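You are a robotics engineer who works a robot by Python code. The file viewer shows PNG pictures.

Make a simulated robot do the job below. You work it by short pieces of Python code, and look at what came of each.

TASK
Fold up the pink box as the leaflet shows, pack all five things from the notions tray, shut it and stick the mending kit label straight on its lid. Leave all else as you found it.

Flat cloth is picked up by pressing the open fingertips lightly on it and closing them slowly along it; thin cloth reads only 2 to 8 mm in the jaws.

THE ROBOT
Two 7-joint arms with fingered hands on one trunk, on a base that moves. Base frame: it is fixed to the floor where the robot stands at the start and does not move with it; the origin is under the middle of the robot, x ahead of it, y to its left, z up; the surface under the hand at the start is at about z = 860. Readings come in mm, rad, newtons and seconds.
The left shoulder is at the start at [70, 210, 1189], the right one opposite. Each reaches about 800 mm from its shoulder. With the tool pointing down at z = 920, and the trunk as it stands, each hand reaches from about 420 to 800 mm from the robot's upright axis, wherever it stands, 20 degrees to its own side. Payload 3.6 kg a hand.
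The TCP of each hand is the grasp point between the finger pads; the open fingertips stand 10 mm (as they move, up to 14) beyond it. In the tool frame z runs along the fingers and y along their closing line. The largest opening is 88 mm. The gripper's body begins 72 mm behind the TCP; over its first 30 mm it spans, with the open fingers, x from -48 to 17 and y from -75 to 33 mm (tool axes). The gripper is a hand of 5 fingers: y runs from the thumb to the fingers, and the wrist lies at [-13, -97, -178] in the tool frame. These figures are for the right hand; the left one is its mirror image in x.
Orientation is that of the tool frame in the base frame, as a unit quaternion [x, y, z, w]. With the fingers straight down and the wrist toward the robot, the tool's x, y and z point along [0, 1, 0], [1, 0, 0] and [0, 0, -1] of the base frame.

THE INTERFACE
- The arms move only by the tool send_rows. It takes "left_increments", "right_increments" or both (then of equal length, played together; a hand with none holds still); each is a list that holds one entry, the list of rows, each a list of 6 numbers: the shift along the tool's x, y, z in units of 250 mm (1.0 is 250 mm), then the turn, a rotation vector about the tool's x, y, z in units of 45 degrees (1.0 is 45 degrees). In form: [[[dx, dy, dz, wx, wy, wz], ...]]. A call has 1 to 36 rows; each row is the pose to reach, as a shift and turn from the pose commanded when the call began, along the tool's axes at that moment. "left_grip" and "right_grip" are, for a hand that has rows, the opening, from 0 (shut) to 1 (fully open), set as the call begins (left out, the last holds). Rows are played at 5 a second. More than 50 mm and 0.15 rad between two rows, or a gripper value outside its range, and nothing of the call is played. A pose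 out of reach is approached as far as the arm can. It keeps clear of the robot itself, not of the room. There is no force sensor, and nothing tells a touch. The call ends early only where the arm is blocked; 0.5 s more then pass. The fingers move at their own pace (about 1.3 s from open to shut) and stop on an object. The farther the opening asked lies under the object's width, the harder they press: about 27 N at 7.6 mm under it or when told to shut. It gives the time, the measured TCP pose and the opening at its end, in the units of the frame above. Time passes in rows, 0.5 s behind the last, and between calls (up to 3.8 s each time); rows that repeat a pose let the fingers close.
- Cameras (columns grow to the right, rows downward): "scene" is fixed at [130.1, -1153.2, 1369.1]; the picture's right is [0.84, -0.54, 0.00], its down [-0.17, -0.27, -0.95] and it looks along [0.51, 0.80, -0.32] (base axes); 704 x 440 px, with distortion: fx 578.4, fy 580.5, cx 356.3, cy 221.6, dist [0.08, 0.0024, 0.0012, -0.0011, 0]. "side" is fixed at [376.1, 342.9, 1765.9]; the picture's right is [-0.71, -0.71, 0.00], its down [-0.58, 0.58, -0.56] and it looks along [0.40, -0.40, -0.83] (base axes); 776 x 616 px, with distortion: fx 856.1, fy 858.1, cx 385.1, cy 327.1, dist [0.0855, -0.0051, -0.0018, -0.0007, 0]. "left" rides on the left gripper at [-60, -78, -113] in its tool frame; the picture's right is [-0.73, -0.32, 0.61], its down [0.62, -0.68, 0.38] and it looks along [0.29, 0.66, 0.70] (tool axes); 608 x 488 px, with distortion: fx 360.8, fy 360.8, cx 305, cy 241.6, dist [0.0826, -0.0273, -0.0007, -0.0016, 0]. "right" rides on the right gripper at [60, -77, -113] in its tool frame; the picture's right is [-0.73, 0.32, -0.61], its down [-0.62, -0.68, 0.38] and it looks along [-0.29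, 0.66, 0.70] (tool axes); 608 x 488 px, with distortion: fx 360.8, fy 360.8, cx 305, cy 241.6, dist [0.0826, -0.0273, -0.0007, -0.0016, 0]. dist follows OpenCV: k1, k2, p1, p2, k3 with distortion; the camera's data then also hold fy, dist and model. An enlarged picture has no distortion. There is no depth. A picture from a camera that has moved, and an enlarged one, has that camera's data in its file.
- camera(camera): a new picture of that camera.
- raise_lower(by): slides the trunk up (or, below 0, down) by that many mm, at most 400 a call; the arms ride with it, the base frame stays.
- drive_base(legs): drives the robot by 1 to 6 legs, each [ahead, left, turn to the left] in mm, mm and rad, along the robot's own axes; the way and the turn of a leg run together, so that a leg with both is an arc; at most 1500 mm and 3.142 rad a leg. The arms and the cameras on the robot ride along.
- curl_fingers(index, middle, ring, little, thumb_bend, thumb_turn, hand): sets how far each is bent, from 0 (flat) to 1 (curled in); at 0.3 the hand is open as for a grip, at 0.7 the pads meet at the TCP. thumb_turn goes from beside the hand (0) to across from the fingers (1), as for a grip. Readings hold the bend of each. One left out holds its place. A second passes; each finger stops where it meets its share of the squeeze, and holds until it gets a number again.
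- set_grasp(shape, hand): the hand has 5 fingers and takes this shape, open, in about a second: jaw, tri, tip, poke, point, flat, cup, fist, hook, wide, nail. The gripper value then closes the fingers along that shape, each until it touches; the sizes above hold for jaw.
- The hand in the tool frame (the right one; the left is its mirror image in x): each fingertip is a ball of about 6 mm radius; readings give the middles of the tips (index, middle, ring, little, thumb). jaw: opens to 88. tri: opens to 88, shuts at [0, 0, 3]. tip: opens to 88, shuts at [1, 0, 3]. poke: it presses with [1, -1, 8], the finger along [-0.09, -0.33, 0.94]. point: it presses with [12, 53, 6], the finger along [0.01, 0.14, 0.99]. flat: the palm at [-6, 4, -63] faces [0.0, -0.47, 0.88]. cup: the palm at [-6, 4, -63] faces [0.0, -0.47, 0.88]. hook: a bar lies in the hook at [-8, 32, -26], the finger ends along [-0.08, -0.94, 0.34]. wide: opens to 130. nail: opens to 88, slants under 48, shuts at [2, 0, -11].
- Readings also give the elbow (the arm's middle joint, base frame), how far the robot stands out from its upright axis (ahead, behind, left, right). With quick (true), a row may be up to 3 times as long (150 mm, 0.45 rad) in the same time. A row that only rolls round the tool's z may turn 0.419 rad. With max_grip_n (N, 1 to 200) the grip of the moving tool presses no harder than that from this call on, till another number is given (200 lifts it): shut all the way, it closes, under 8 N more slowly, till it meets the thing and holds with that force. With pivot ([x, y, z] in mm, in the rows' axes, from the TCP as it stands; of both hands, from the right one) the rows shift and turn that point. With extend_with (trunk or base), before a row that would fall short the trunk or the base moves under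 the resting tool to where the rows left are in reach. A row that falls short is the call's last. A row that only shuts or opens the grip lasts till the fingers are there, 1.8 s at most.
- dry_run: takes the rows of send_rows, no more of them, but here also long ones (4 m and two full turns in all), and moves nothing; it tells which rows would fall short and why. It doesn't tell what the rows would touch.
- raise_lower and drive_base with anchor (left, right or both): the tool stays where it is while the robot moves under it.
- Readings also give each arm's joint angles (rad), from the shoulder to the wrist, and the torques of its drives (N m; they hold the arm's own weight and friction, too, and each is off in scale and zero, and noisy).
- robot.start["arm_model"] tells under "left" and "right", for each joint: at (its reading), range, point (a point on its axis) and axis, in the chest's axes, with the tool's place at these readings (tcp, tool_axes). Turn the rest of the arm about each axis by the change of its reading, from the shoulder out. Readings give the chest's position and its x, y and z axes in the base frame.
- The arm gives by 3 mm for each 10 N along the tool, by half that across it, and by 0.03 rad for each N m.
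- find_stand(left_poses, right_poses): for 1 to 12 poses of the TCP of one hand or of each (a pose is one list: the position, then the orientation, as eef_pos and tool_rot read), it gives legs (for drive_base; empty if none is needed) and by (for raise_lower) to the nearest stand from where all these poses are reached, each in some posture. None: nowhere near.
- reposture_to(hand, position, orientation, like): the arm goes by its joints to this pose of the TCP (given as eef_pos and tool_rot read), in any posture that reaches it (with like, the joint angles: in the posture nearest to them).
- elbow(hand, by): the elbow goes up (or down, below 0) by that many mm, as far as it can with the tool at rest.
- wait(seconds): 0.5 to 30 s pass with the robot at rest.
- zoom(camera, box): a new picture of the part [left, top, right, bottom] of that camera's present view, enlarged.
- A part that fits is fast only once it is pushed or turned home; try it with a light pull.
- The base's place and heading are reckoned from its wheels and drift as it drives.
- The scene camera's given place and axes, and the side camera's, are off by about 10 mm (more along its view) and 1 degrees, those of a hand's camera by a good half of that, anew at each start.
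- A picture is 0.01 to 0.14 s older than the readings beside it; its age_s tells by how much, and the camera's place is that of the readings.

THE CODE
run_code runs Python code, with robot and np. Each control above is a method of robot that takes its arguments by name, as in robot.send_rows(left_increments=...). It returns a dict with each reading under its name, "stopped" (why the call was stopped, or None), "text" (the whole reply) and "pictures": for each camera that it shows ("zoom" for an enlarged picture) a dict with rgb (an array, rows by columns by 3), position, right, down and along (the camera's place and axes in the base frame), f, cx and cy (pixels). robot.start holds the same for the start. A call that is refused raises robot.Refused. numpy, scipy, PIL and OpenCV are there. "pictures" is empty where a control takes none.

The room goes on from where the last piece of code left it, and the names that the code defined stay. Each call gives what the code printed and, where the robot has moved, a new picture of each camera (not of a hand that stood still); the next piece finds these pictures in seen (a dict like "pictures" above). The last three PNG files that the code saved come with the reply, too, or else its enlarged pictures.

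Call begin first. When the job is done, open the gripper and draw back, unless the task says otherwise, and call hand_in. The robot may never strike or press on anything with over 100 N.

Request:
begin()

```text
The code runs in /workdir/runs/start0.
time_s: 0.0
left_eef_pos: [439.1, 263.6, 1029.1]
left_tool_rot: [0.707, 0.707, -0.001, -0.001]
left_grip_width: 87.9
left_shape: jaw
left_bend: [0.3, 0.3, 0.3, 0.3, 0.3, 0.97]
left_fingertips: [[-5.0, 49.1, 2.6], [8.0, 49.9, 2.9], [22.8, 50.0, 0.7], [35.9, 48.0, -16.5], [-0.5, -50.5, 0.8]]
left_joint angles: [0.981, 1.316, -0.857, 2.372, 1.031, -1.41, 0.993]
left_joint torques: [7.54, 4.1, 5.21, 0.05, -0.45, 0.26, -0.02]
left_elbow: [162.9, 503.1, 1149.3]
right_eef_pos: [549.8, -144.6, 1134.9]
right_tool_rot: [0.707, 0.707, 0.0, -0.001]
right_grip_width: 87.5
right_shape: jaw
right_bend: [0.3, 0.3, 0.3, 0.3, 0.3, 0.97]
right_fingertips: [[4.5, 48.5, 1.9], [-9.3, 50.0, 3.1], [-23.2, 50.0, 0.4], [-36.4, 48.5, -16.2], [-0.6, -49.4, 1.4]]
right_joint angles: [1.895, 0.768, -1.587, 1.861, 1.278, -1.41, 1.119]
right_joint torques: [12.4, -0.85, 5.5, -1.56, -0.42, 0.16, -0.01]
right_elbow: [299.5, -403.0, 1265.6]
trunk travel left (down, up): [-725.0, 215.0]
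robot x, y, heading: [0.3, 1.1, 0.001]
stands out: [614.0, 267.0, 573.0, 465.0]
chest position: [1.6, 0.3, 1190.5]
chest axes: [[1.0, 0.0, -0.0012], [0.0, 1.0, -0.0003], [0.0012, 0.0003, 1.0]]
at 0 s; pictures: scene, right, left, side
```

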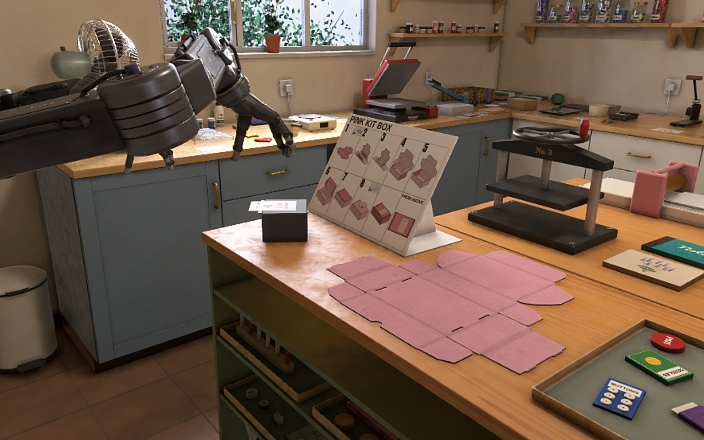

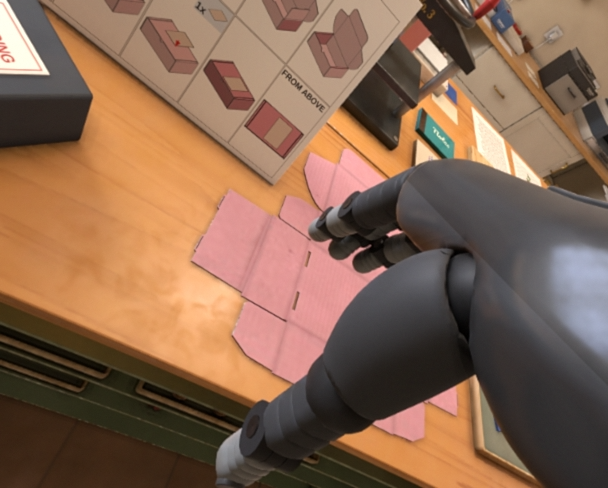

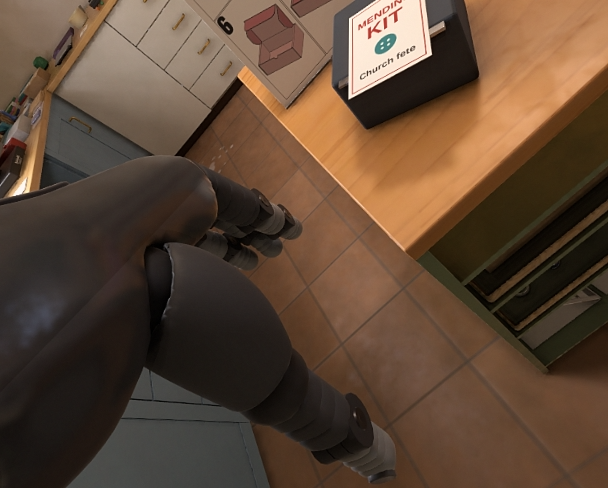

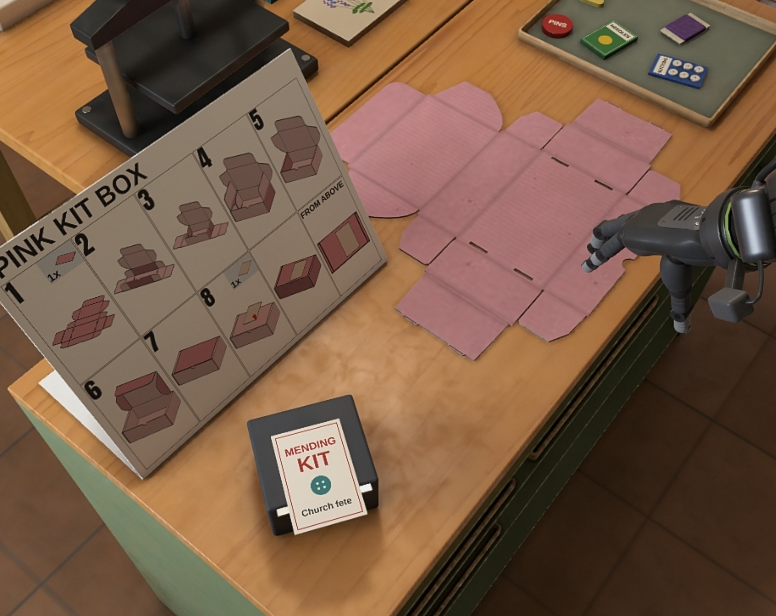

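```python
from PIL import Image
import json
def save(p,name):
    Image.fromarray(p['rgb']).save(name)
r=robot.zoom(camera='side',box=[0,180,210,350]); save(r['pictures']['zoom'],'a.png')
r=robot.zoom(camera='side',box=[150,90,360,260]); save(r['pictures']['zoom'],'b.png')
r=robot.zoom(camera='side',box=[70,290,280,460]); save(r['pictures']['zoom'],'c.png')
print(r['pictures']['zoom']['rgb'].shape, r['pictures']['zoom'].keys())
print(robot.start.keys())
print(json.dumps(robot.start['arm_model']))
```

```text
(616, 776, 3) dict_keys(['position', 'right', 'down', 'along', 'f', 'cx', 'cy', 'age_s', 'rgb'])
dict_keys(['stopped', 'text', 'time_s', 'left_eef_pos', 'left_tool_rot', 'left_grip_width', 'left_shape', 'left_bend', 'left_fingertips', 'left_joint angles', 'left_joint torques', 'left_elbow', 'right_eef_pos', 'right_tool_rot', 'right_grip_width', 'right_shape', 'right_bend', 'right_fingertips', 'right_joint angles', 'right_joint torques', 'right_elbow', 'trunk travel left (down, up)', 'robot x, y, heading', 'stands out', 'chest position', 'chest axes', 'pictures', 'arm_model'])
{"left": {"at": [0.98088, 1.3165, -0.85678, 2.37173, 1.03149, -1.40988, 0.99397], "range": [[-1.15192, 2.96706], [-0.40143, 2.56563], [-2.56563, 2.56563], [0.03491, 2.51327], [-2.86234, 2.86234], [-1.41372, 1.41372], [-3.00197, 3.00197]], "point": [[68.5, 142.1, -0.9], [68.5, 210.0, -0.9], [87.8, 299.1, -13.7], [161.0, 501.4, -39.6], [234.6, 439.9, -21.3], [338.9, 276.1, 17.6], [372.0, 276.1, -26.2]], "axis": [[0.0, -1.0, -0.0003], [0.5553, -0.0002, 0.8316], [-0.2092, -0.9679, 0.1394], [0.1075, -0.1645, -0.9805], [-0.5264, 0.8272, -0.1965], [-0.6686, -0.5455, -0.5055], [-0.6029, -0.0004, 0.7978]], "slides": [false, false, false, false, false, false, false], "tcp": [436.0, 263.6, -160.1], "tool_axes":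 [[-0.0003, 1.0, 0.0003], [1.0, 0.0003, 0.0013], [0.0013, 0.0003, -1.0]]}, "right": {"at": [1.89473, 0.76812, -1.58703, 1.86035, 1.27741, -1.41023, 1.11858], "range": [[-1.15192, 2.96706], [-0.40143, 2.56563], [-2.56563, 2.56563], [0.03491, 2.51327], [-2.86234, 2.86234], [-1.41372, 1.41372], [-3.00197, 3.00197]], "point": [[68.5, -142.7, -1.0], [68.5, -210.6, -1.0], [131.3, -274.5, 20.1], [296.9, -402.8, 75.5], [362.6, -333.5, 95.9], [449.9, -157.7, 122.2], [483.1, -157.8, 78.3]], "axis": [[0.0, -1.0, -0.0003], [0.3195, 0.0002, -0.9476], [0.6815, -0.6948, 0.2296], [-0.3088, 0.0114, 0.9511], [0.4412, 0.8876, 0.1326], [0.7173, -0.4376, 0.5422], [0.6028, -0.0004, -0.7979]], "slides": [false, false, false, false, false, false, false], "tcp": [547.1, -145.2, -55.5], "tool_axes": [[0.0008, 1.0, 0.0001], [1.0, -0.0008, 0.0013], [0.0013, 0.0001, -1.0]]}}
at 0 s; pictures: a.png, b.png, c.png
```

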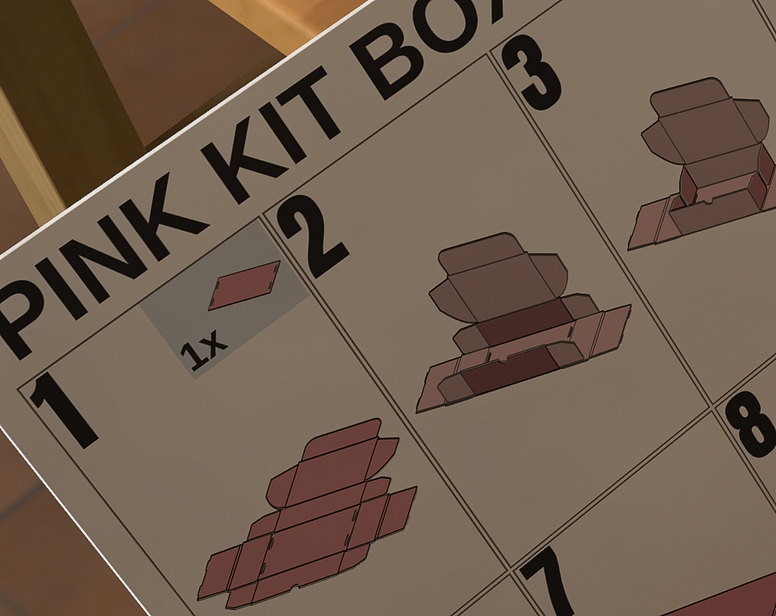

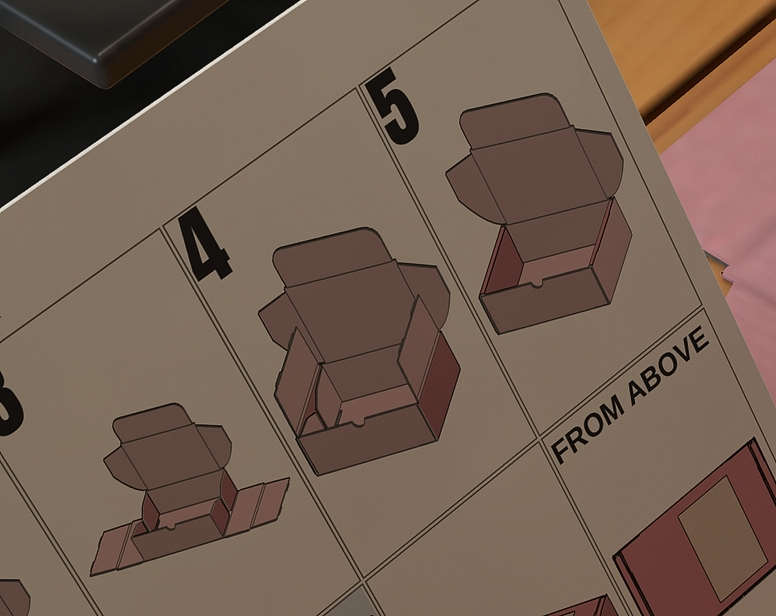

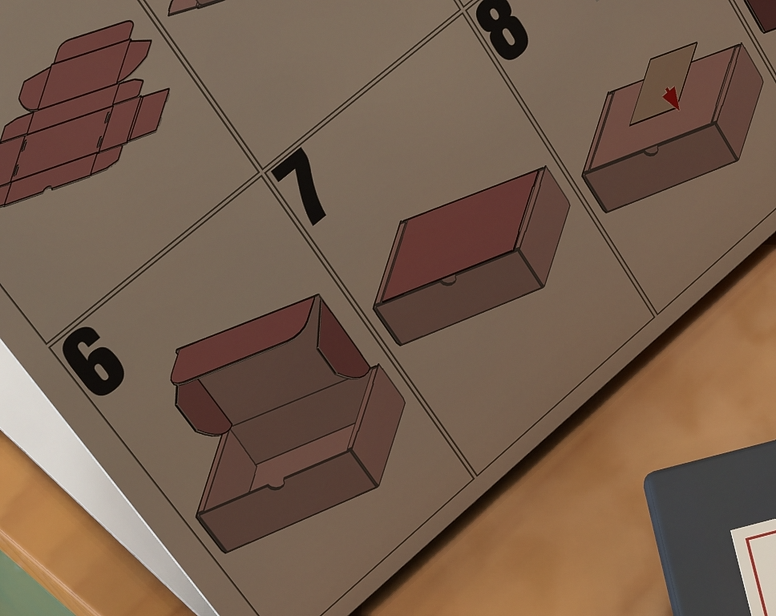

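```python
r=robot.zoom(camera='side',box=[200,180,400,340]); save(r['pictures']['zoom'],'a.png')
r=robot.zoom(camera='side',box=[320,70,700,372]); save(r['pictures']['zoom'],'b.png'); Zb=r['pictures']['zoom']
r=robot.zoom(camera='scene',box=[310,215,590,390]); save(r['pictures']['zoom'],'c.png'); Zc=r['pictures']['zoom']
for k,p in robot.start['pictures'].items():
    print(k,{a:b for a,b in p.items() if a!='rgb'})
print({a:b for a,b in Zb.items() if a!='rgb'})
print({a:b for a,b in Zc.items() if a!='rgb'})
```

```text
scene {'position': array([  130.1, -1153.2,  1369.1]), 'right': array([ 0.8431, -0.5378,  0.    ]), 'down': array([-0.1709, -0.2678, -0.9482]), 'along': array([ 0.5099,  0.7994, -0.3177]), 'f': 578.4, 'cx': 356.3, 'cy': 221.6, 'fy': 580.5, 'dist': array([ 0.08  ,  0.0024,  0.0012, -0.0011,  0.    ]), 'model': 'radial', 'age_s': 0.049}
right {'position': array([ 472.4,  -83.9, 1248. ]), 'right': array([ 0.3227, -0.7267,  0.6064]), 'down': array([-0.6817, -0.6229, -0.3837]), 'along': array([ 0.6566, -0.2896, -0.6964]), 'f': 360.8, 'cx': 305.0, 'cy': 241.6, 'fy': 360.8, 'dist': array([ 0.0826, -0.0273, -0.0007, -0.0016,  0.    ]), 'model': 'radial', 'age_s': 0.048}
left {'position': array([ 360.4,  204.4, 1143.8]), 'right': array([-0.323 , -0.727 , -0.6059]), 'down': array([-0.6822,  0.6227, -0.3834]), 'along': array([ 0.656 ,  0.2894, -0.697 ]), 'f': 360.8, 'cx': 305.0, 'cy': 241.6, 'fy': 360.8, 'dist': array([ 0.0826, -0.0273, -0.0007, -0.0016,  0.    ]), 'model': 'radial', 'age_s': 0.044}
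side {'position': array([ 376.1,  342.9, 1765.9]), 'right': array([-0.7061, -0.7081,  0.    ]), 'down': array([-0.5846,  0.5829, -0.5643]), 'along': array([ 0.3996, -0.3984, -0.8256]), 'f': 856.1, 'cx': 385.1, 'cy': 327.1, 'fy': 858.1, 'dist': array([ 0.0855, -0.0051, -0.0018, -0.0007,  0.    ]), 'model': 'radial', 'age_s': 0.023}
{'position': array([ 376.1,  342.9, 1765.9]), 'right': array([-0.7061, -0.7081,  0.    ]), 'down': array([-0.5846,  0.5829, -0.5643]), 'along': array([ 0.3996, -0.3984, -0.8256]), 'f': 1763.5, 'cx': 133.9, 'cy': 523.2, 'age_s': 0.023}
{'position': array([  130.1, -1153.2,  1369.1]), 'right': array([ 0.8431, -0.5378,  0.    ]), 'down': array([-0.1709, -0.2678, -0.9482]), 'along': array([ 0.5099,  0.7994, -0.3177]), 'f': 1468.7, 'cx': 117.3, 'cy': 17.7, 'age_s': 0.049}
at 0 s; pictures: a.png, b.png, c.png
```

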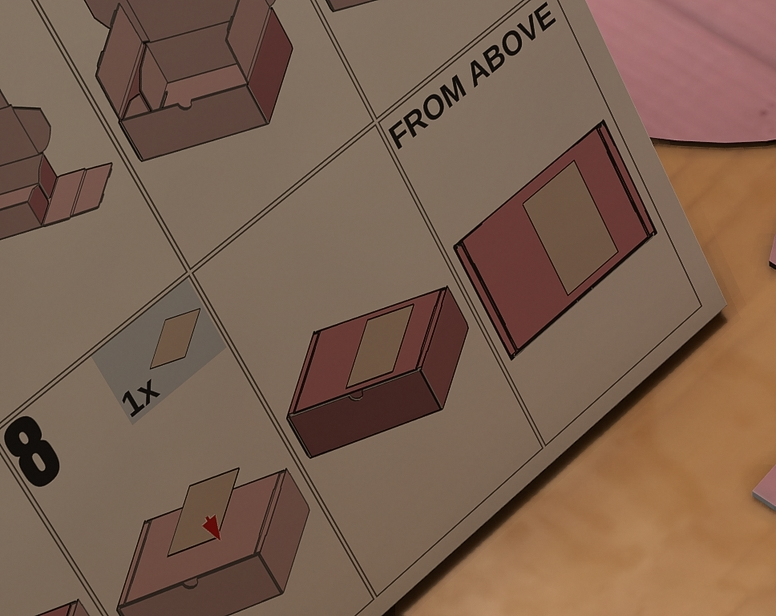

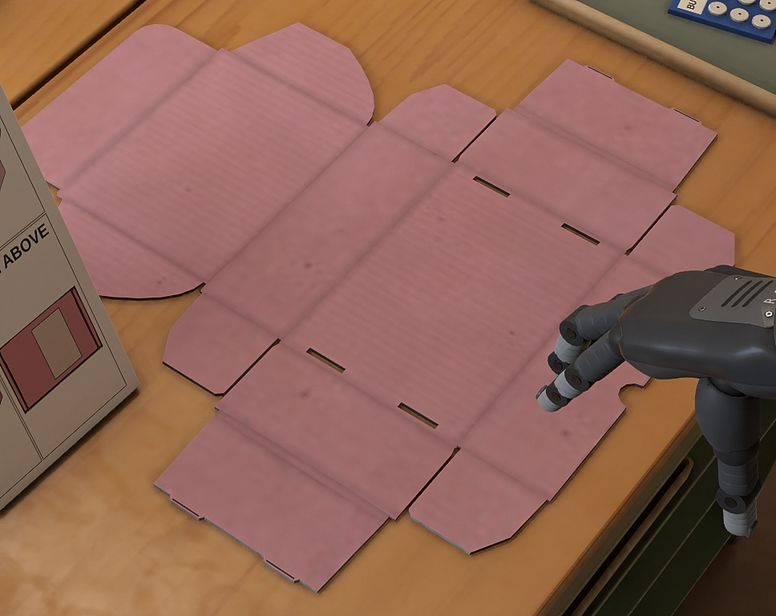

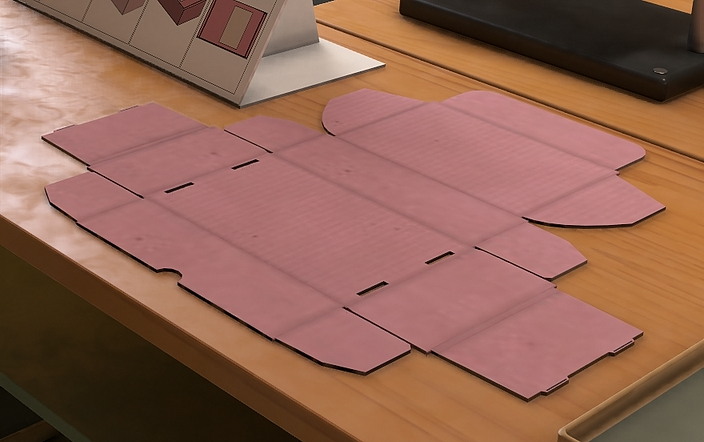

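```python
import cv2
from scipy.spatial.transform import Rotation as Rot
np.set_printoptions(precision=1,suppress=True,linewidth=160)
def camR(p): return np.array([p['right'],p['down'],p['along']],float)
def Kd(p):
    K=np.array([[p['f'],0,p['cx']],[0,p.get('fy',p['f']),p['cy']],[0,0,1.]])
    return K,np.array(p.get('dist',np.zeros(5)),float)
def ray(p,uv):
    K,d=Kd(p)
    n=cv2.undistortPoints(np.array(uv,float).reshape(-1,1,2),K,d).reshape(-1,2)
    v=np.c_[n,np.ones(len(n))]@camR(p)
    return v/np.linalg.norm(v,axis=1,keepdims=True)
def onz(p,uv,z):
    v=ray(p,uv); o=np.array(p['position'],float)
    return o+v*((z-o[2])/v[:,2])[:,None]
def proj(p,X):
    K,d=Kd(p)
    Xc=(np.array(X,float).reshape(-1,3)-p['position'])@camR(p).T
    x=Xc[:,0]/Xc[:,2];y=Xc[:,1]/Xc[:,2]
    r2=x*x+y*y
    k=1+d[0]*r2+d[1]*r2*r2
    xd=x*k+2*d[2]*x*y+d[3]*(r2+2*x*x); yd=y*k+d[2]*(r2+2*y*y)+2*d[3]*x*y
    uv=np.c_[K[0,0]*xd+K[0,2],K[1,1]*yd+K[1,2]]
    uv[(Xc[:,2]<=0)|(r2>2.5)]=-1e4
    return uv
def tri(obs):
    A=np.zeros((3,3));b=np.zeros(3);L=[]
    for p,uv in obs:
        v=ray(p,[uv])[0];o=np.array(p['position'],float);M=np.eye(3)-np.outer(v,v);A+=M;b+=M@o;L.append((M,o))
    X=np.linalg.solve(A,b)
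    return X,[round(float(np.linalg.norm(M@(X-o))),1) for M,o in L]
def ortho(p,x0,x1,y0,y1,z,s=2.,grid=50,name=None):
    # up = +x, right = -y
    H=int((x1-x0)*s);W=int((y1-y0)*s)
    xs=x1-(np.arange(H))/s; ys=y1-(np.arange(W))/s
    X,Y=np.meshgrid(xs,ys,indexing='ij')
    uv=proj(p,np.c_[X.ravel(),Y.ravel(),np.full(X.size,z)]).reshape(H,W,2).astype(np.float32)
    im=cv2.remap(np.ascontiguousarray(p['rgb']),uv[...,0],uv[...,1],cv2.INTER_CUBIC)
    if grid:
        for x in np.arange(np.ceil(x0/grid)*grid,x1,grid):
            r=int((x1-x)*s); cv2.line(im,(0,r),(12,r),(0,255,255),1); cv2.putText(im,str(int(x)),(14,r+4),0,0.4,(0,255,255),1)
            for y in np.arange(np.ceil(y0/grid)*grid,y1,grid):
                cv2.drawMarker(im,(int((y1-y)*s),r),(0,255,255),cv2.MARKER_CROSS,5,1)
        for y in np.arange(np.ceil(y0/grid)*grid,y1,grid):
            c=int((y1-y)*s); cv2.line(im,(c,0),(c,12),(0,255,255),1); cv2.putText(im,str(int(y)),(c-14,24),0,0.4,(0,255,255),1)
    if name: Image.fromarray(im).save(name)
    return im
pairs={'slotLb':((326,360),(245,164)),'slotLf':((418,415),(178,187)),'slotRb':((491,187),(440,258)),'slotRf':((580,234),(373,288)),
'innerL f':((319,591),(42,137)),'innerR f':((717,135),(529,398)),'innerR b':((569,60),(642,333))}
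for k,(a,b) in pairs.items():
    print(k,tri([(Zb,a),(Zc,b)]), onz(Zb,[a],863)[0], onz(Zc,[b],863)[0])
ortho(Zb,480,980,-520,20,863,2,name='a.png');ortho(Zc,480,980,-520,20,863,2,name='b.png')
ortho(robot.start['pictures']['side'],400,1100,-850,300,863,1,name='c.png');
```

```text
slotLb (array([ 815.1, -272.7,  868.5]), [1.7, 1.7]) [ 816.  -275.3  863. ] [ 825.3 -261.8  863. ]
slotLf (array([ 742.7, -280. ,  868.8]), [1.7, 1.7]) [ 743.3 -282.9  863. ] [ 752.4 -268.6  863. ]
slotRb (array([ 838.2, -475.9,  866.3]), [0.9, 0.9]) [ 838.9 -478.1  863. ] [ 844.2 -470.9  863. ]
slotRf (array([ 766.1, -483.9,  866.7]), [1.4, 1.4]) [ 766.4 -486.2  863. ] [ 773.  -478.2  863. ]
innerL f (array([ 699.7, -135.1,  869.1]), [2.9, 2.9]) [ 699. -137.  863.] [ 710.7 -120.8  863. ]
innerR f (array([ 756. , -635.4,  865.2]), [1.4, 1.4]) [ 755.6 -636.6  863. ] [ 760.9 -632.7  863. ]
innerR b (array([ 879.2, -621.8,  865.5]), [0.6, 0.6]) [ 881.2 -625.1  863. ] [ 882.  -619.4  863. ]
at 0 s; pictures: a.png, b.png, c.png
```

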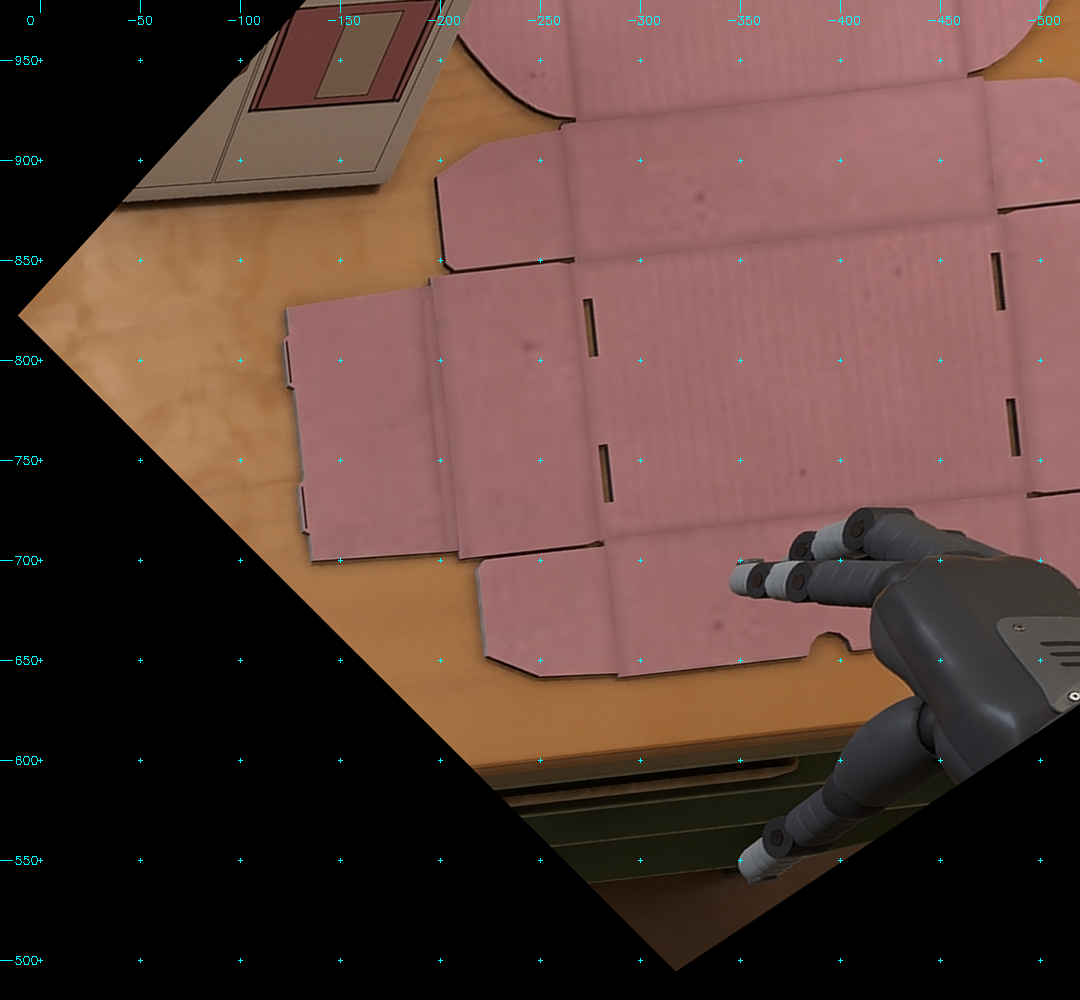

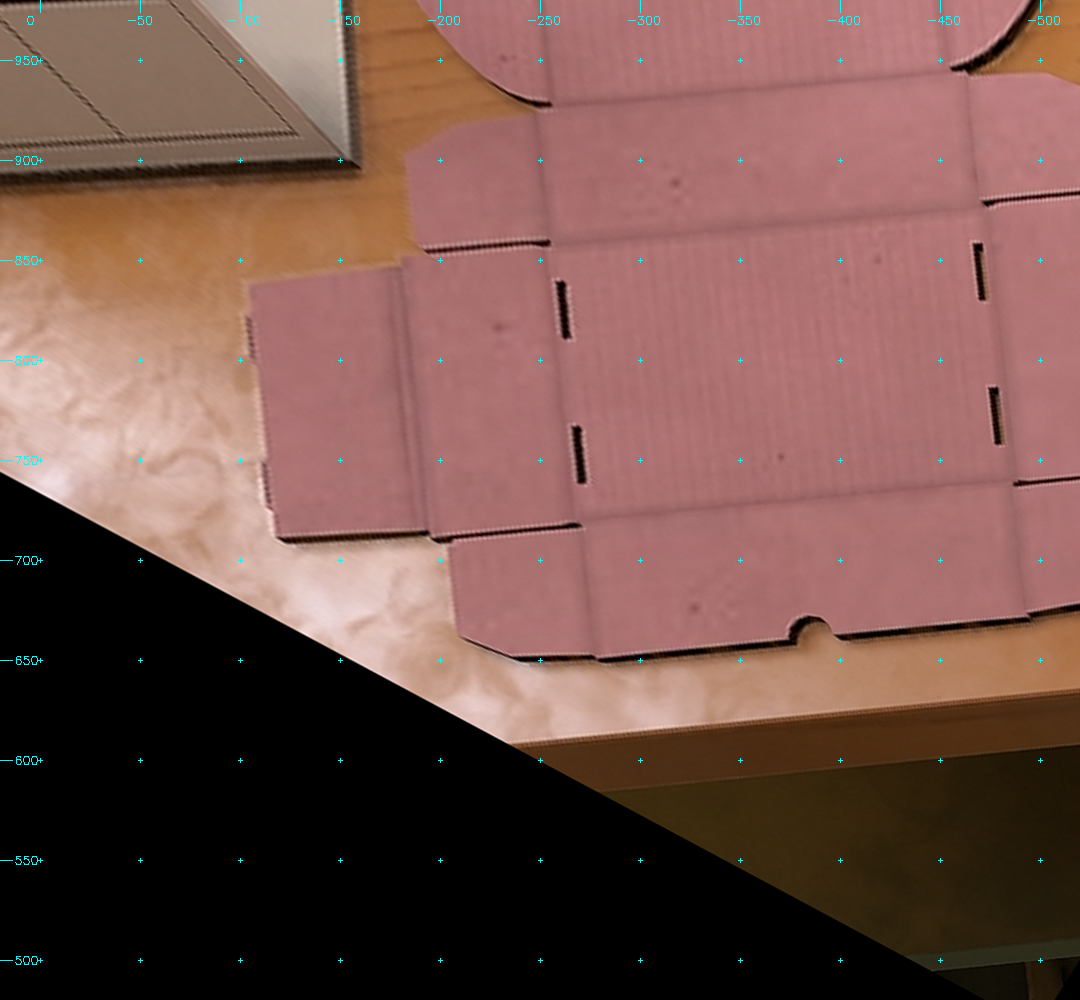

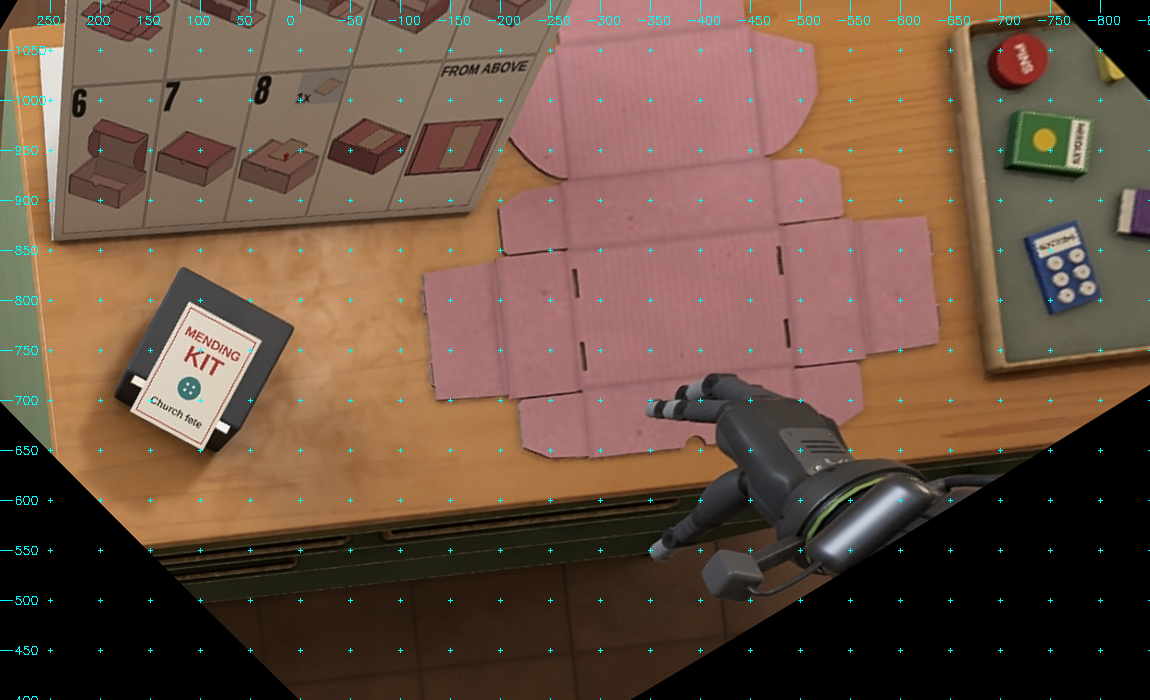

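```python
r=robot.zoom(camera='scene',box=[420,300,540,375]); save(r['pictures']['zoom'],'a.png')
r=robot.zoom(camera='side',box=[510,0,776,150]); save(r['pictures']['zoom'],'b.png')
r=robot.zoom(camera='scene',box=[230,180,340,250]); save(r['pictures']['zoom'],'c.png')
```

```text
at 0 s; pictures: a.png, b.png, c.png
```

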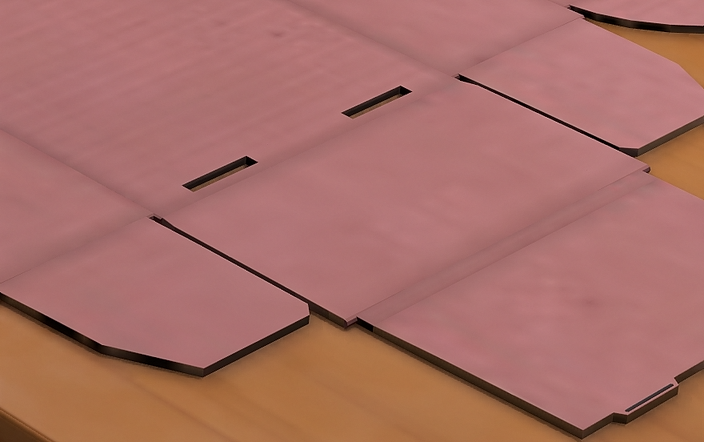

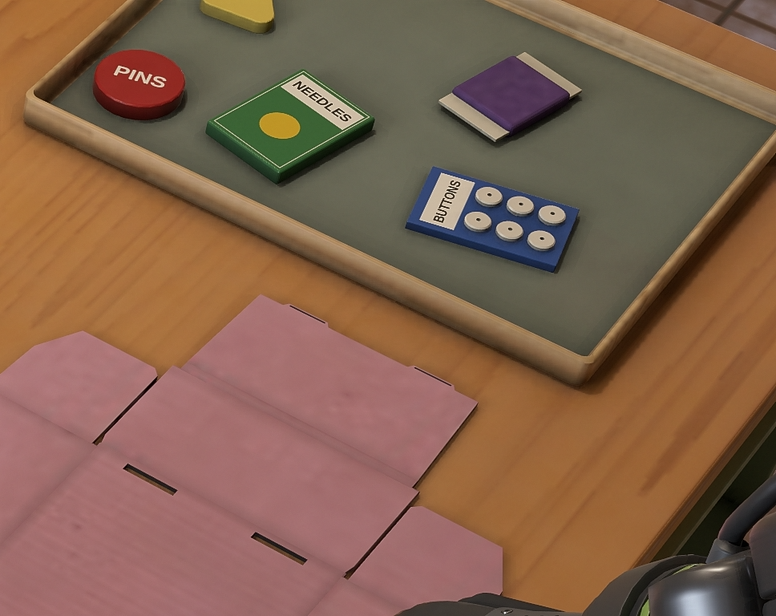

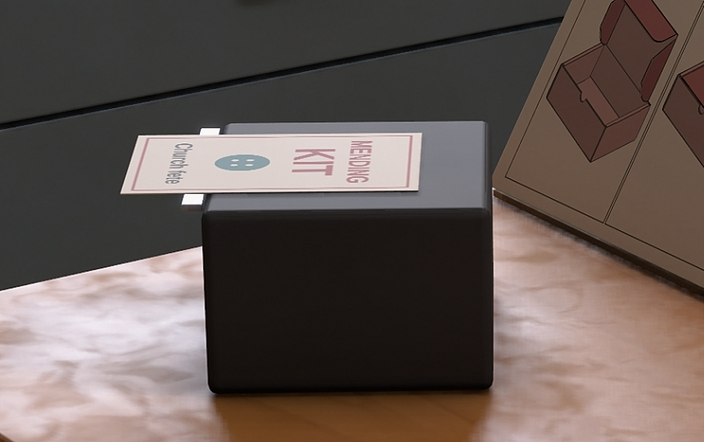

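```python
r=robot.zoom(camera='scene',box=[480,250,600,325]); save(r['pictures']['zoom'],'a.png')
r=robot.zoom(camera='side',box=[385,270,515,373]); save(r['pictures']['zoom'],'b.png')
r=robot.zoom(camera='scene',box=[520,310,704,440]); save(r['pictures']['zoom'],'c.png')
```

```text
at 0 s; pictures: a.png, b.png, c.png
```

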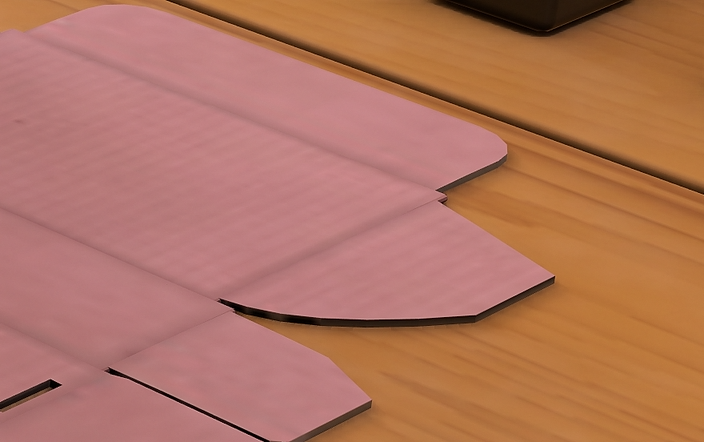

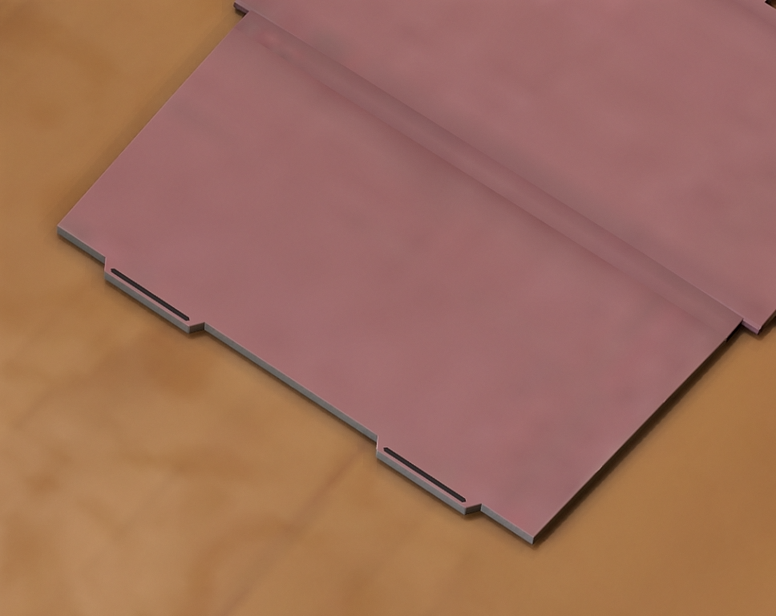

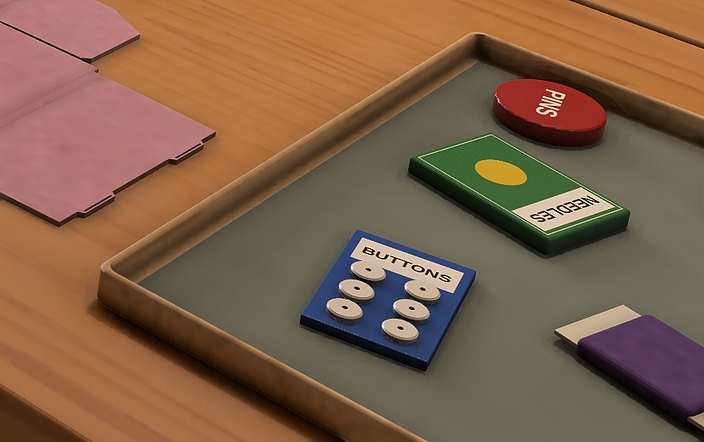

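```python
S=robot.start
def brief(r):
    print('t',r['time_s'],'stopped',r['stopped'])
    for h in ('left','right'):
        if h+'_eef_pos' in r: print(' ',h,np.array(r[h+'_eef_pos']),r[h+'_tool_rot'],'w',r[h+'_grip_width'],r[h+'_shape'],'q',r[h+'_joint angles'])
r=robot.drive_base(legs=[[0,0,0.109],[0,-465,0],[150,0,0]])
print(r['text'])
```

```text
time_s: 4.6
left_eef_pos: [605.0, -155.8, 1031.6]
left_tool_rot: [0.667, 0.745, -0.001, 0.0]
left_grip_width: 87.9
left_shape: jaw
left_bend: [0.3, 0.3, 0.3, 0.3, 0.3, 0.97]
left_fingertips: [[-5.0, 49.1, 2.6], [8.0, 49.9, 2.9], [22.8, 50.0, 0.7], [35.9, 48.0, -16.5], [-0.5, -50.5, 0.8]]
left_joint angles: [0.981, 1.318, -0.855, 2.374, 1.033, -1.41, 0.995]
left_joint torques: [7.23, 3.55, 4.86, -0.16, -0.53, 0.28, -0.02]
left_elbow: [309.9, 51.3, 1152.2]
right_eef_pos: [759.1, -550.9, 1134.9]
right_tool_rot: [0.668, 0.744, 0.0, -0.001]
right_grip_width: 87.5
right_shape: jaw
right_bend: [0.3, 0.3, 0.3, 0.3, 0.3, 0.97]
right_fingertips: [[4.5, 48.5, 1.9], [-9.3, 50.0, 3.1], [-23.2, 50.0, 0.4], [-36.4, 48.5, -16.2], [-0.6, -49.4, 1.4]]
right_joint angles: [1.895, 0.77, -1.587, 1.862, 1.279, -1.412, 1.119]
right_joint torques: [11.72, -1.55, 5.26, -1.57, -0.48, 0.21, 0.01]
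right_elbow: [537.6, -833.7, 1267.3]
trunk travel left (down, up): [-725.0, 215.0]
robot x, y, heading: [202.2, -463.5, 0.111]
stands out: [611.0, 267.0, 573.0, 466.0]
chest position: [198.6, -465.8, 1190.7]
chest axes: [[0.9943, 0.1069, 0.0004], [-0.1069, 0.9943, -0.0002], [-0.0004, 0.0002, 1.0]]
at 5 s; pictures: scene, right, left, side
```

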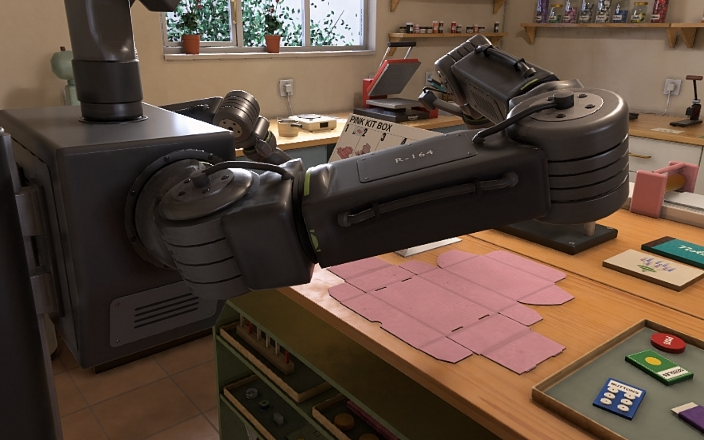

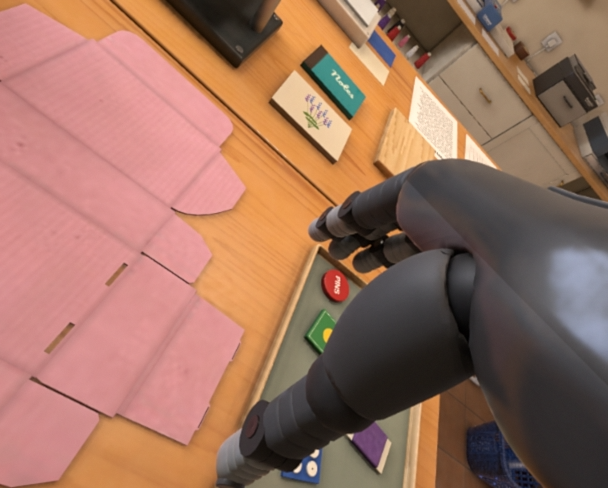

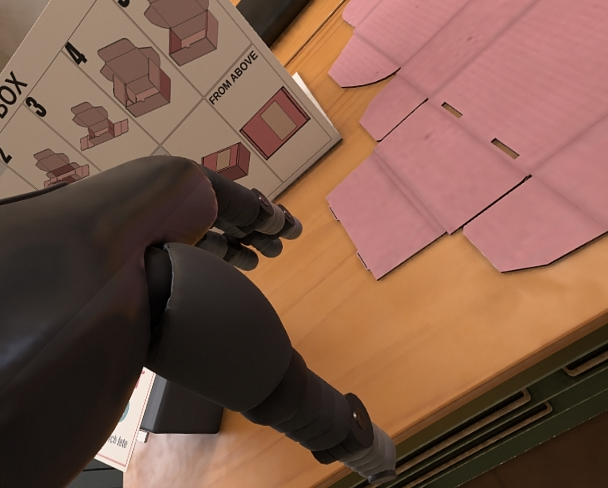

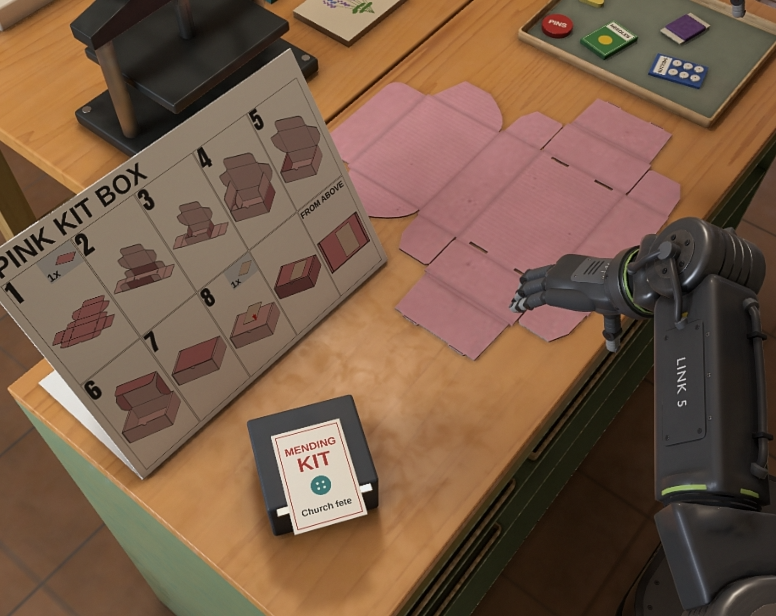

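```python
from scipy.spatial.transform import Slerp
from scipy.optimize import least_squares
AM=robot.start['arm_model']
ST={}
def upd(r):
    for k,v in r.items():
        if k not in('pictures','text'): ST[k]=v
    return r
upd(r)
def meas(h): return np.array(ST[h+'_eef_pos'],float),Rot.from_quat(ST[h+'_tool_rot']).as_matrix()
CMD={}
def sync(h=None):
    for k in ([h] if h else ['left','right']): CMD[k]=meas(k)
sync()
def chest(): return np.array(ST['chest position'],float),np.array(ST['chest axes'],float).T
def fk(h,q,full=False):
    m=AM[h]; R=np.eye(3);t=np.zeros(3);pts=[];axs=[]
    for i in range(7):
        a=np.array(m['axis'][i]);a=a/np.linalg.norm(a);p=np.array(m['point'][i])
        pts.append(R@p+t);axs.append(R@a)
        Ri=Rot.from_rotvec(a*(q[i]-m['at'][i])).as_matrix()
        t=R@(p-Ri@p)+t;R=R@Ri
    P=R@np.array(m['tcp'])+t; Rt=R@np.array(m['tool_axes']).T
    c,Rc=chest()
    if full: return Rc@P+c,Rc@Rt,np.array(pts)@Rc.T+c,np.array(axs)@Rc.T
    return Rc@P+c,Rc@Rt
for h in ('left','right'):
    P,R,pts,axs=fk(h,ST[h+'_joint angles'],True);print(P,meas(h)[0],np.degrees(Rot.from_matrix(R.T@meas(h)[1]).as_rotvec()));print(pts)
    print('in tool',(pts[4:]-P)@R, np.round(axs[4:]@R,3).tolist())
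r=robot.zoom(camera='side',box=[500,220,700,378]); save(r['pictures']['zoom'],'a.png')
r=robot.zoom(camera='left',box=[190,170,320,275]); save(r['pictures']['zoom'],'b.png')
r=robot.zoom(camera='left',box=[300,380,430,485]); save(r['pictures']['zoom'],'c.png')
```

```text
[ 603.5 -157.3 1031.4] [ 605.  -155.8 1031.6] [ 0.2 -0.  -0.2]
[[ 251.5 -317.2 1189.8]
 [ 244.3 -249.7 1189.8]
 [ 253.8 -159.  1177.1]
 [ 304.7   50.1 1151.4]
 [ 384.4   -3.3 1169.8]
 [ 505.4 -155.1 1208.9]
 [ 538.4 -151.6 1165.2]]
in tool [[ 176.5 -201.  -139.1]
 [  12.6  -96.9 -177.8]
 [  12.6  -63.8 -134. ]] [[0.828, -0.526, 0.196], [-0.545, -0.67, 0.505], [0.0, -0.602, -0.799]]
[ 757.5 -552.4 1135.3] [ 759.1 -550.9 1134.9] [ 0.1  0.1 -0.1]
[[ 282.  -600.4 1189.8]
 [ 289.2 -667.9 1189.8]
 [ 358.4 -724.8 1210.9]
 [ 536.5 -835.  1266.3]
 [ 594.4 -759.1 1286.8]
 [ 662.5 -575.  1313.1]
 [ 695.4 -571.6 1269.2]]
in tool [[-188.5 -183.9 -151.4]
 [ -12.6  -97.  -177.8]
 [ -12.6  -63.8 -133.9]] [[0.888, 0.439, -0.133], [-0.437, 0.719, -0.541], [-0.0, 0.602, 0.799]]
at 5 s; pictures: a.png, b.png, c.png
```

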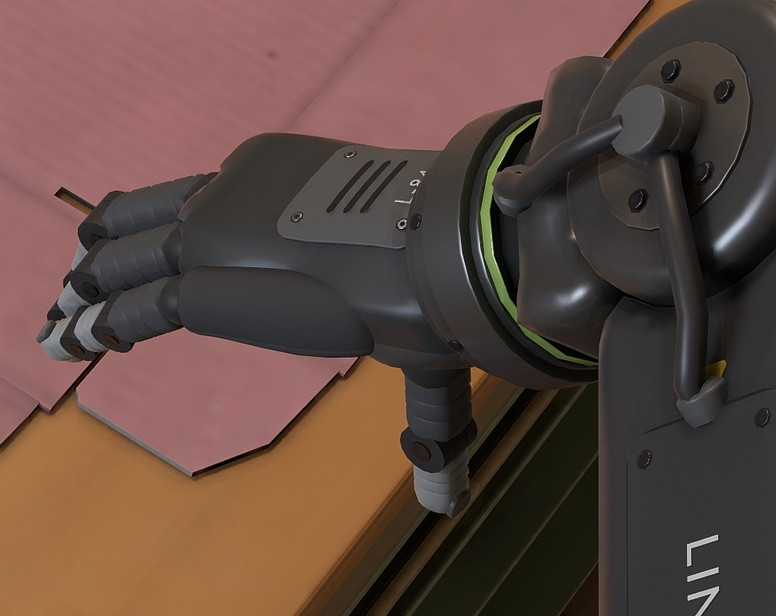

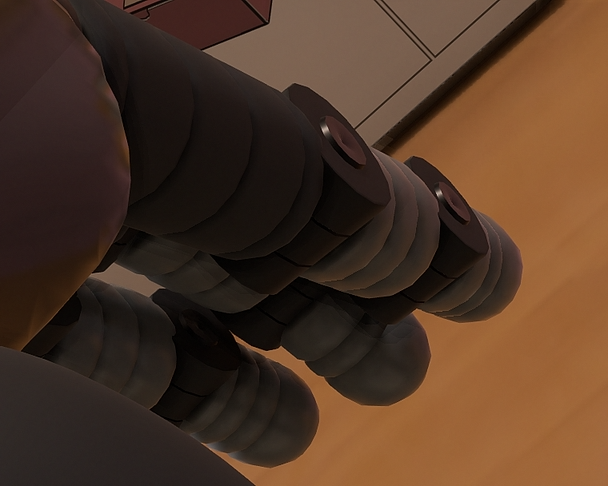

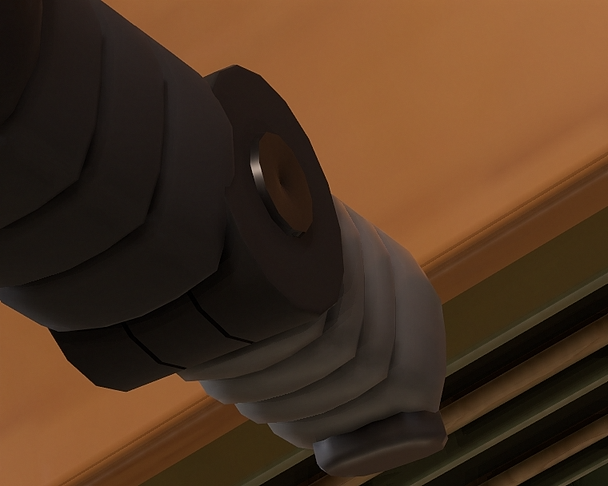

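```python
TH=0.11; O=np.array([790.,-380.,860.])
def Rz(a): return Rot.from_euler('z',a,degrees=True).as_matrix()
def Ry(a): return Rot.from_euler('y',a,degrees=True).as_matrix()
def Rx(a): return Rot.from_euler('x',a,degrees=True).as_matrix()
RW=Rz(np.degrees(TH))
def w2b(P): return np.array(P,float)@RW.T+O
def b2w(P): return (np.array(P,float)-O)@RW
R0=np.array([[0,1,0],[1,0,0],[0,0,-1.]]).T
def ori(yaw=0,pitch=0,roll=0):
    # in W. pitch>0: finger tips tilt forward (hand more horizontal, wrist lower); roll about the forward axis
    return Rz(yaw)@Rx(roll)@Ry(-pitch)@R0
def cur(h):
    P,R=CMD[h]; return b2w(P),RW.T@R
def curm(h):
    P,R=meas(h); return b2w(P),RW.T@R
def tips(h):
    P,R=curm(h); return np.array(ST[h+'_fingertips'])@R.T+P
def at(pt,R,loc):
    return (np.array(pt,float)-R@np.array(loc,float),R)
def _interp(a,b,n):
    s=Slerp([0,1],Rot.from_matrix([a[1],b[1]]))
    return [(a[0]+(b[0]-a[0])*k/n,s(k/n).as_matrix()) for k in range(1,n+1)]
def _n(a,b,step,ang):
    return int(max(1,np.ceil(np.linalg.norm(a[0]-b[0])/step-1e-6),np.ceil(Rot.from_matrix(a[1].T@b[1]).magnitude()/ang-1e-6)))
def rows_of(h,seq):
    P0,R0_=CMD[h]
    return [[*(R0_.T@(w2b(P)-P0)/250),*(Rot.from_matrix(R0_.T@RW@R).as_rotvec()/(np.pi/4))] for P,R in seq]
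def plan(L,Rr,step,ang):
    hs={}
    if L is not None: hs['left']=L if isinstance(L,list) else [L]
    if Rr is not None: hs['right']=Rr if isinstance(Rr,list) else [Rr]
    m=max(len(v) for v in hs.values())
    for h in hs: hs[h]=[(np.array(p,float),R) for p,R in hs[h]]; hs[h]+= [hs[h][-1]]*(m-len(hs[h]))
    seq={h:[] for h in hs}; prev={h:cur(h) for h in hs}
    for i in range(m):
        n=max(_n(prev[h],hs[h][i],step,ang) for h in hs)
        for h in hs: seq[h]+=_interp(prev[h],hs[h][i],n); prev[h]=hs[h][i]
    return seq
def go(L=None,R=None,lg=None,rg=None,step=30,ang=0.12,hold=0,quiet=False,**kw):
    seq=plan(L,R,step,ang)
    for h in seq: seq[h]+=[seq[h][-1]]*hold
    N=len(next(iter(seq.values()))); i=0; ok=True
    while i<N:
        # keep each call's total turn below 170 deg
        j=min(N,i+36)
        for h in seq:
            for k in range(i,j):
                if Rot.from_matrix(cur(h)[1].T@seq[h][k][1]).magnitude()>2.0: j=max(k,i+1);break
        a=dict(kw)
        for h in seq: a[h+'_increments']=[[[float(x) for x in row] for row in rows_of(h,seq[h][i:j])]]
        if lg is not None: a['left_grip']=lg
        if rg is not None: a['right_grip']=rg
        r=upd(robot.send_rows(**a)); globals()['LAST']=r
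        for h in seq: CMD[h]=(w2b(seq[h][j-1][0]),RW@seq[h][j-1][1])
        if r['stopped']:
            print('STOPPED:',r['stopped']); 
            for h in seq: sync(h)
            ok=False;break
        i=j
    if not quiet or not ok:
        for h in seq: rep(h)
    return ok
def rep(h):
    P,R=curm(h);Pc,Rc=cur(h)
    print(h,'P',P,'err',P-Pc,'rerr',np.degrees(Rot.from_matrix(R@Rc.T).as_rotvec()),'w',ST[h+'_grip_width'],'q',np.round(ST[h+'_joint angles'],2).tolist(),'elb',b2w(ST[h+'_elbow']))
def dry(L=None,R=None,step=200,ang=0.5):
    seq=plan(L,R,step,ang)
    a={h+'_increments':[[[float(x) for x in row] for row in rows_of(h,seq[h])]] for h in seq}
    r=robot.dry_run(**a); return r['text']
def cam(c): return robot.camera(camera=c)['pictures'][c]
def zoom(c,box): return robot.zoom(camera=c,box=[int(x) for x in box])['pictures']['zoom']
rep('left');rep('right')
print(dry(L=([-100,170,230],ori(-20,0)),R=([-100,-170,230],ori(20,0))))
```

```text
left P [-159.3  243.2  171.6] err [0. 0. 0.] rerr [0. 0. 0.] w 87.9 q [0.98, 1.32, -0.86, 2.37, 1.03, -1.41, 1.0] elb [-429.9  481.4  292.2]
right P [ -49.5 -166.5  274.9] err [0. 0. 0.] rerr [0. 0. 0.] w 87.5 q [1.9, 0.77, -1.59, 1.86, 1.28, -1.41, 1.12] elb [-300.7 -423.2  407.3]
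every row is in reach
left fingertips at the last pose, as now bent (base frame): [[719.0, -239.0, 1086.0], [724.0, -226.0, 1085.0], [727.0, -212.0, 1088.0], [728.0, -199.0, 1104.0], [624.0, -211.0, 1087.0]]
right fingertips at the last pose, as now bent (base frame): [[752.0, -534.0, 1087.0], [759.0, -546.0, 1087.0], [766.0, -558.0, 1090.0], [770.0, -571.0, 1106.0], [666.0, -582.0, 1089.0]]
at 5 s; pictures: scene, side
```

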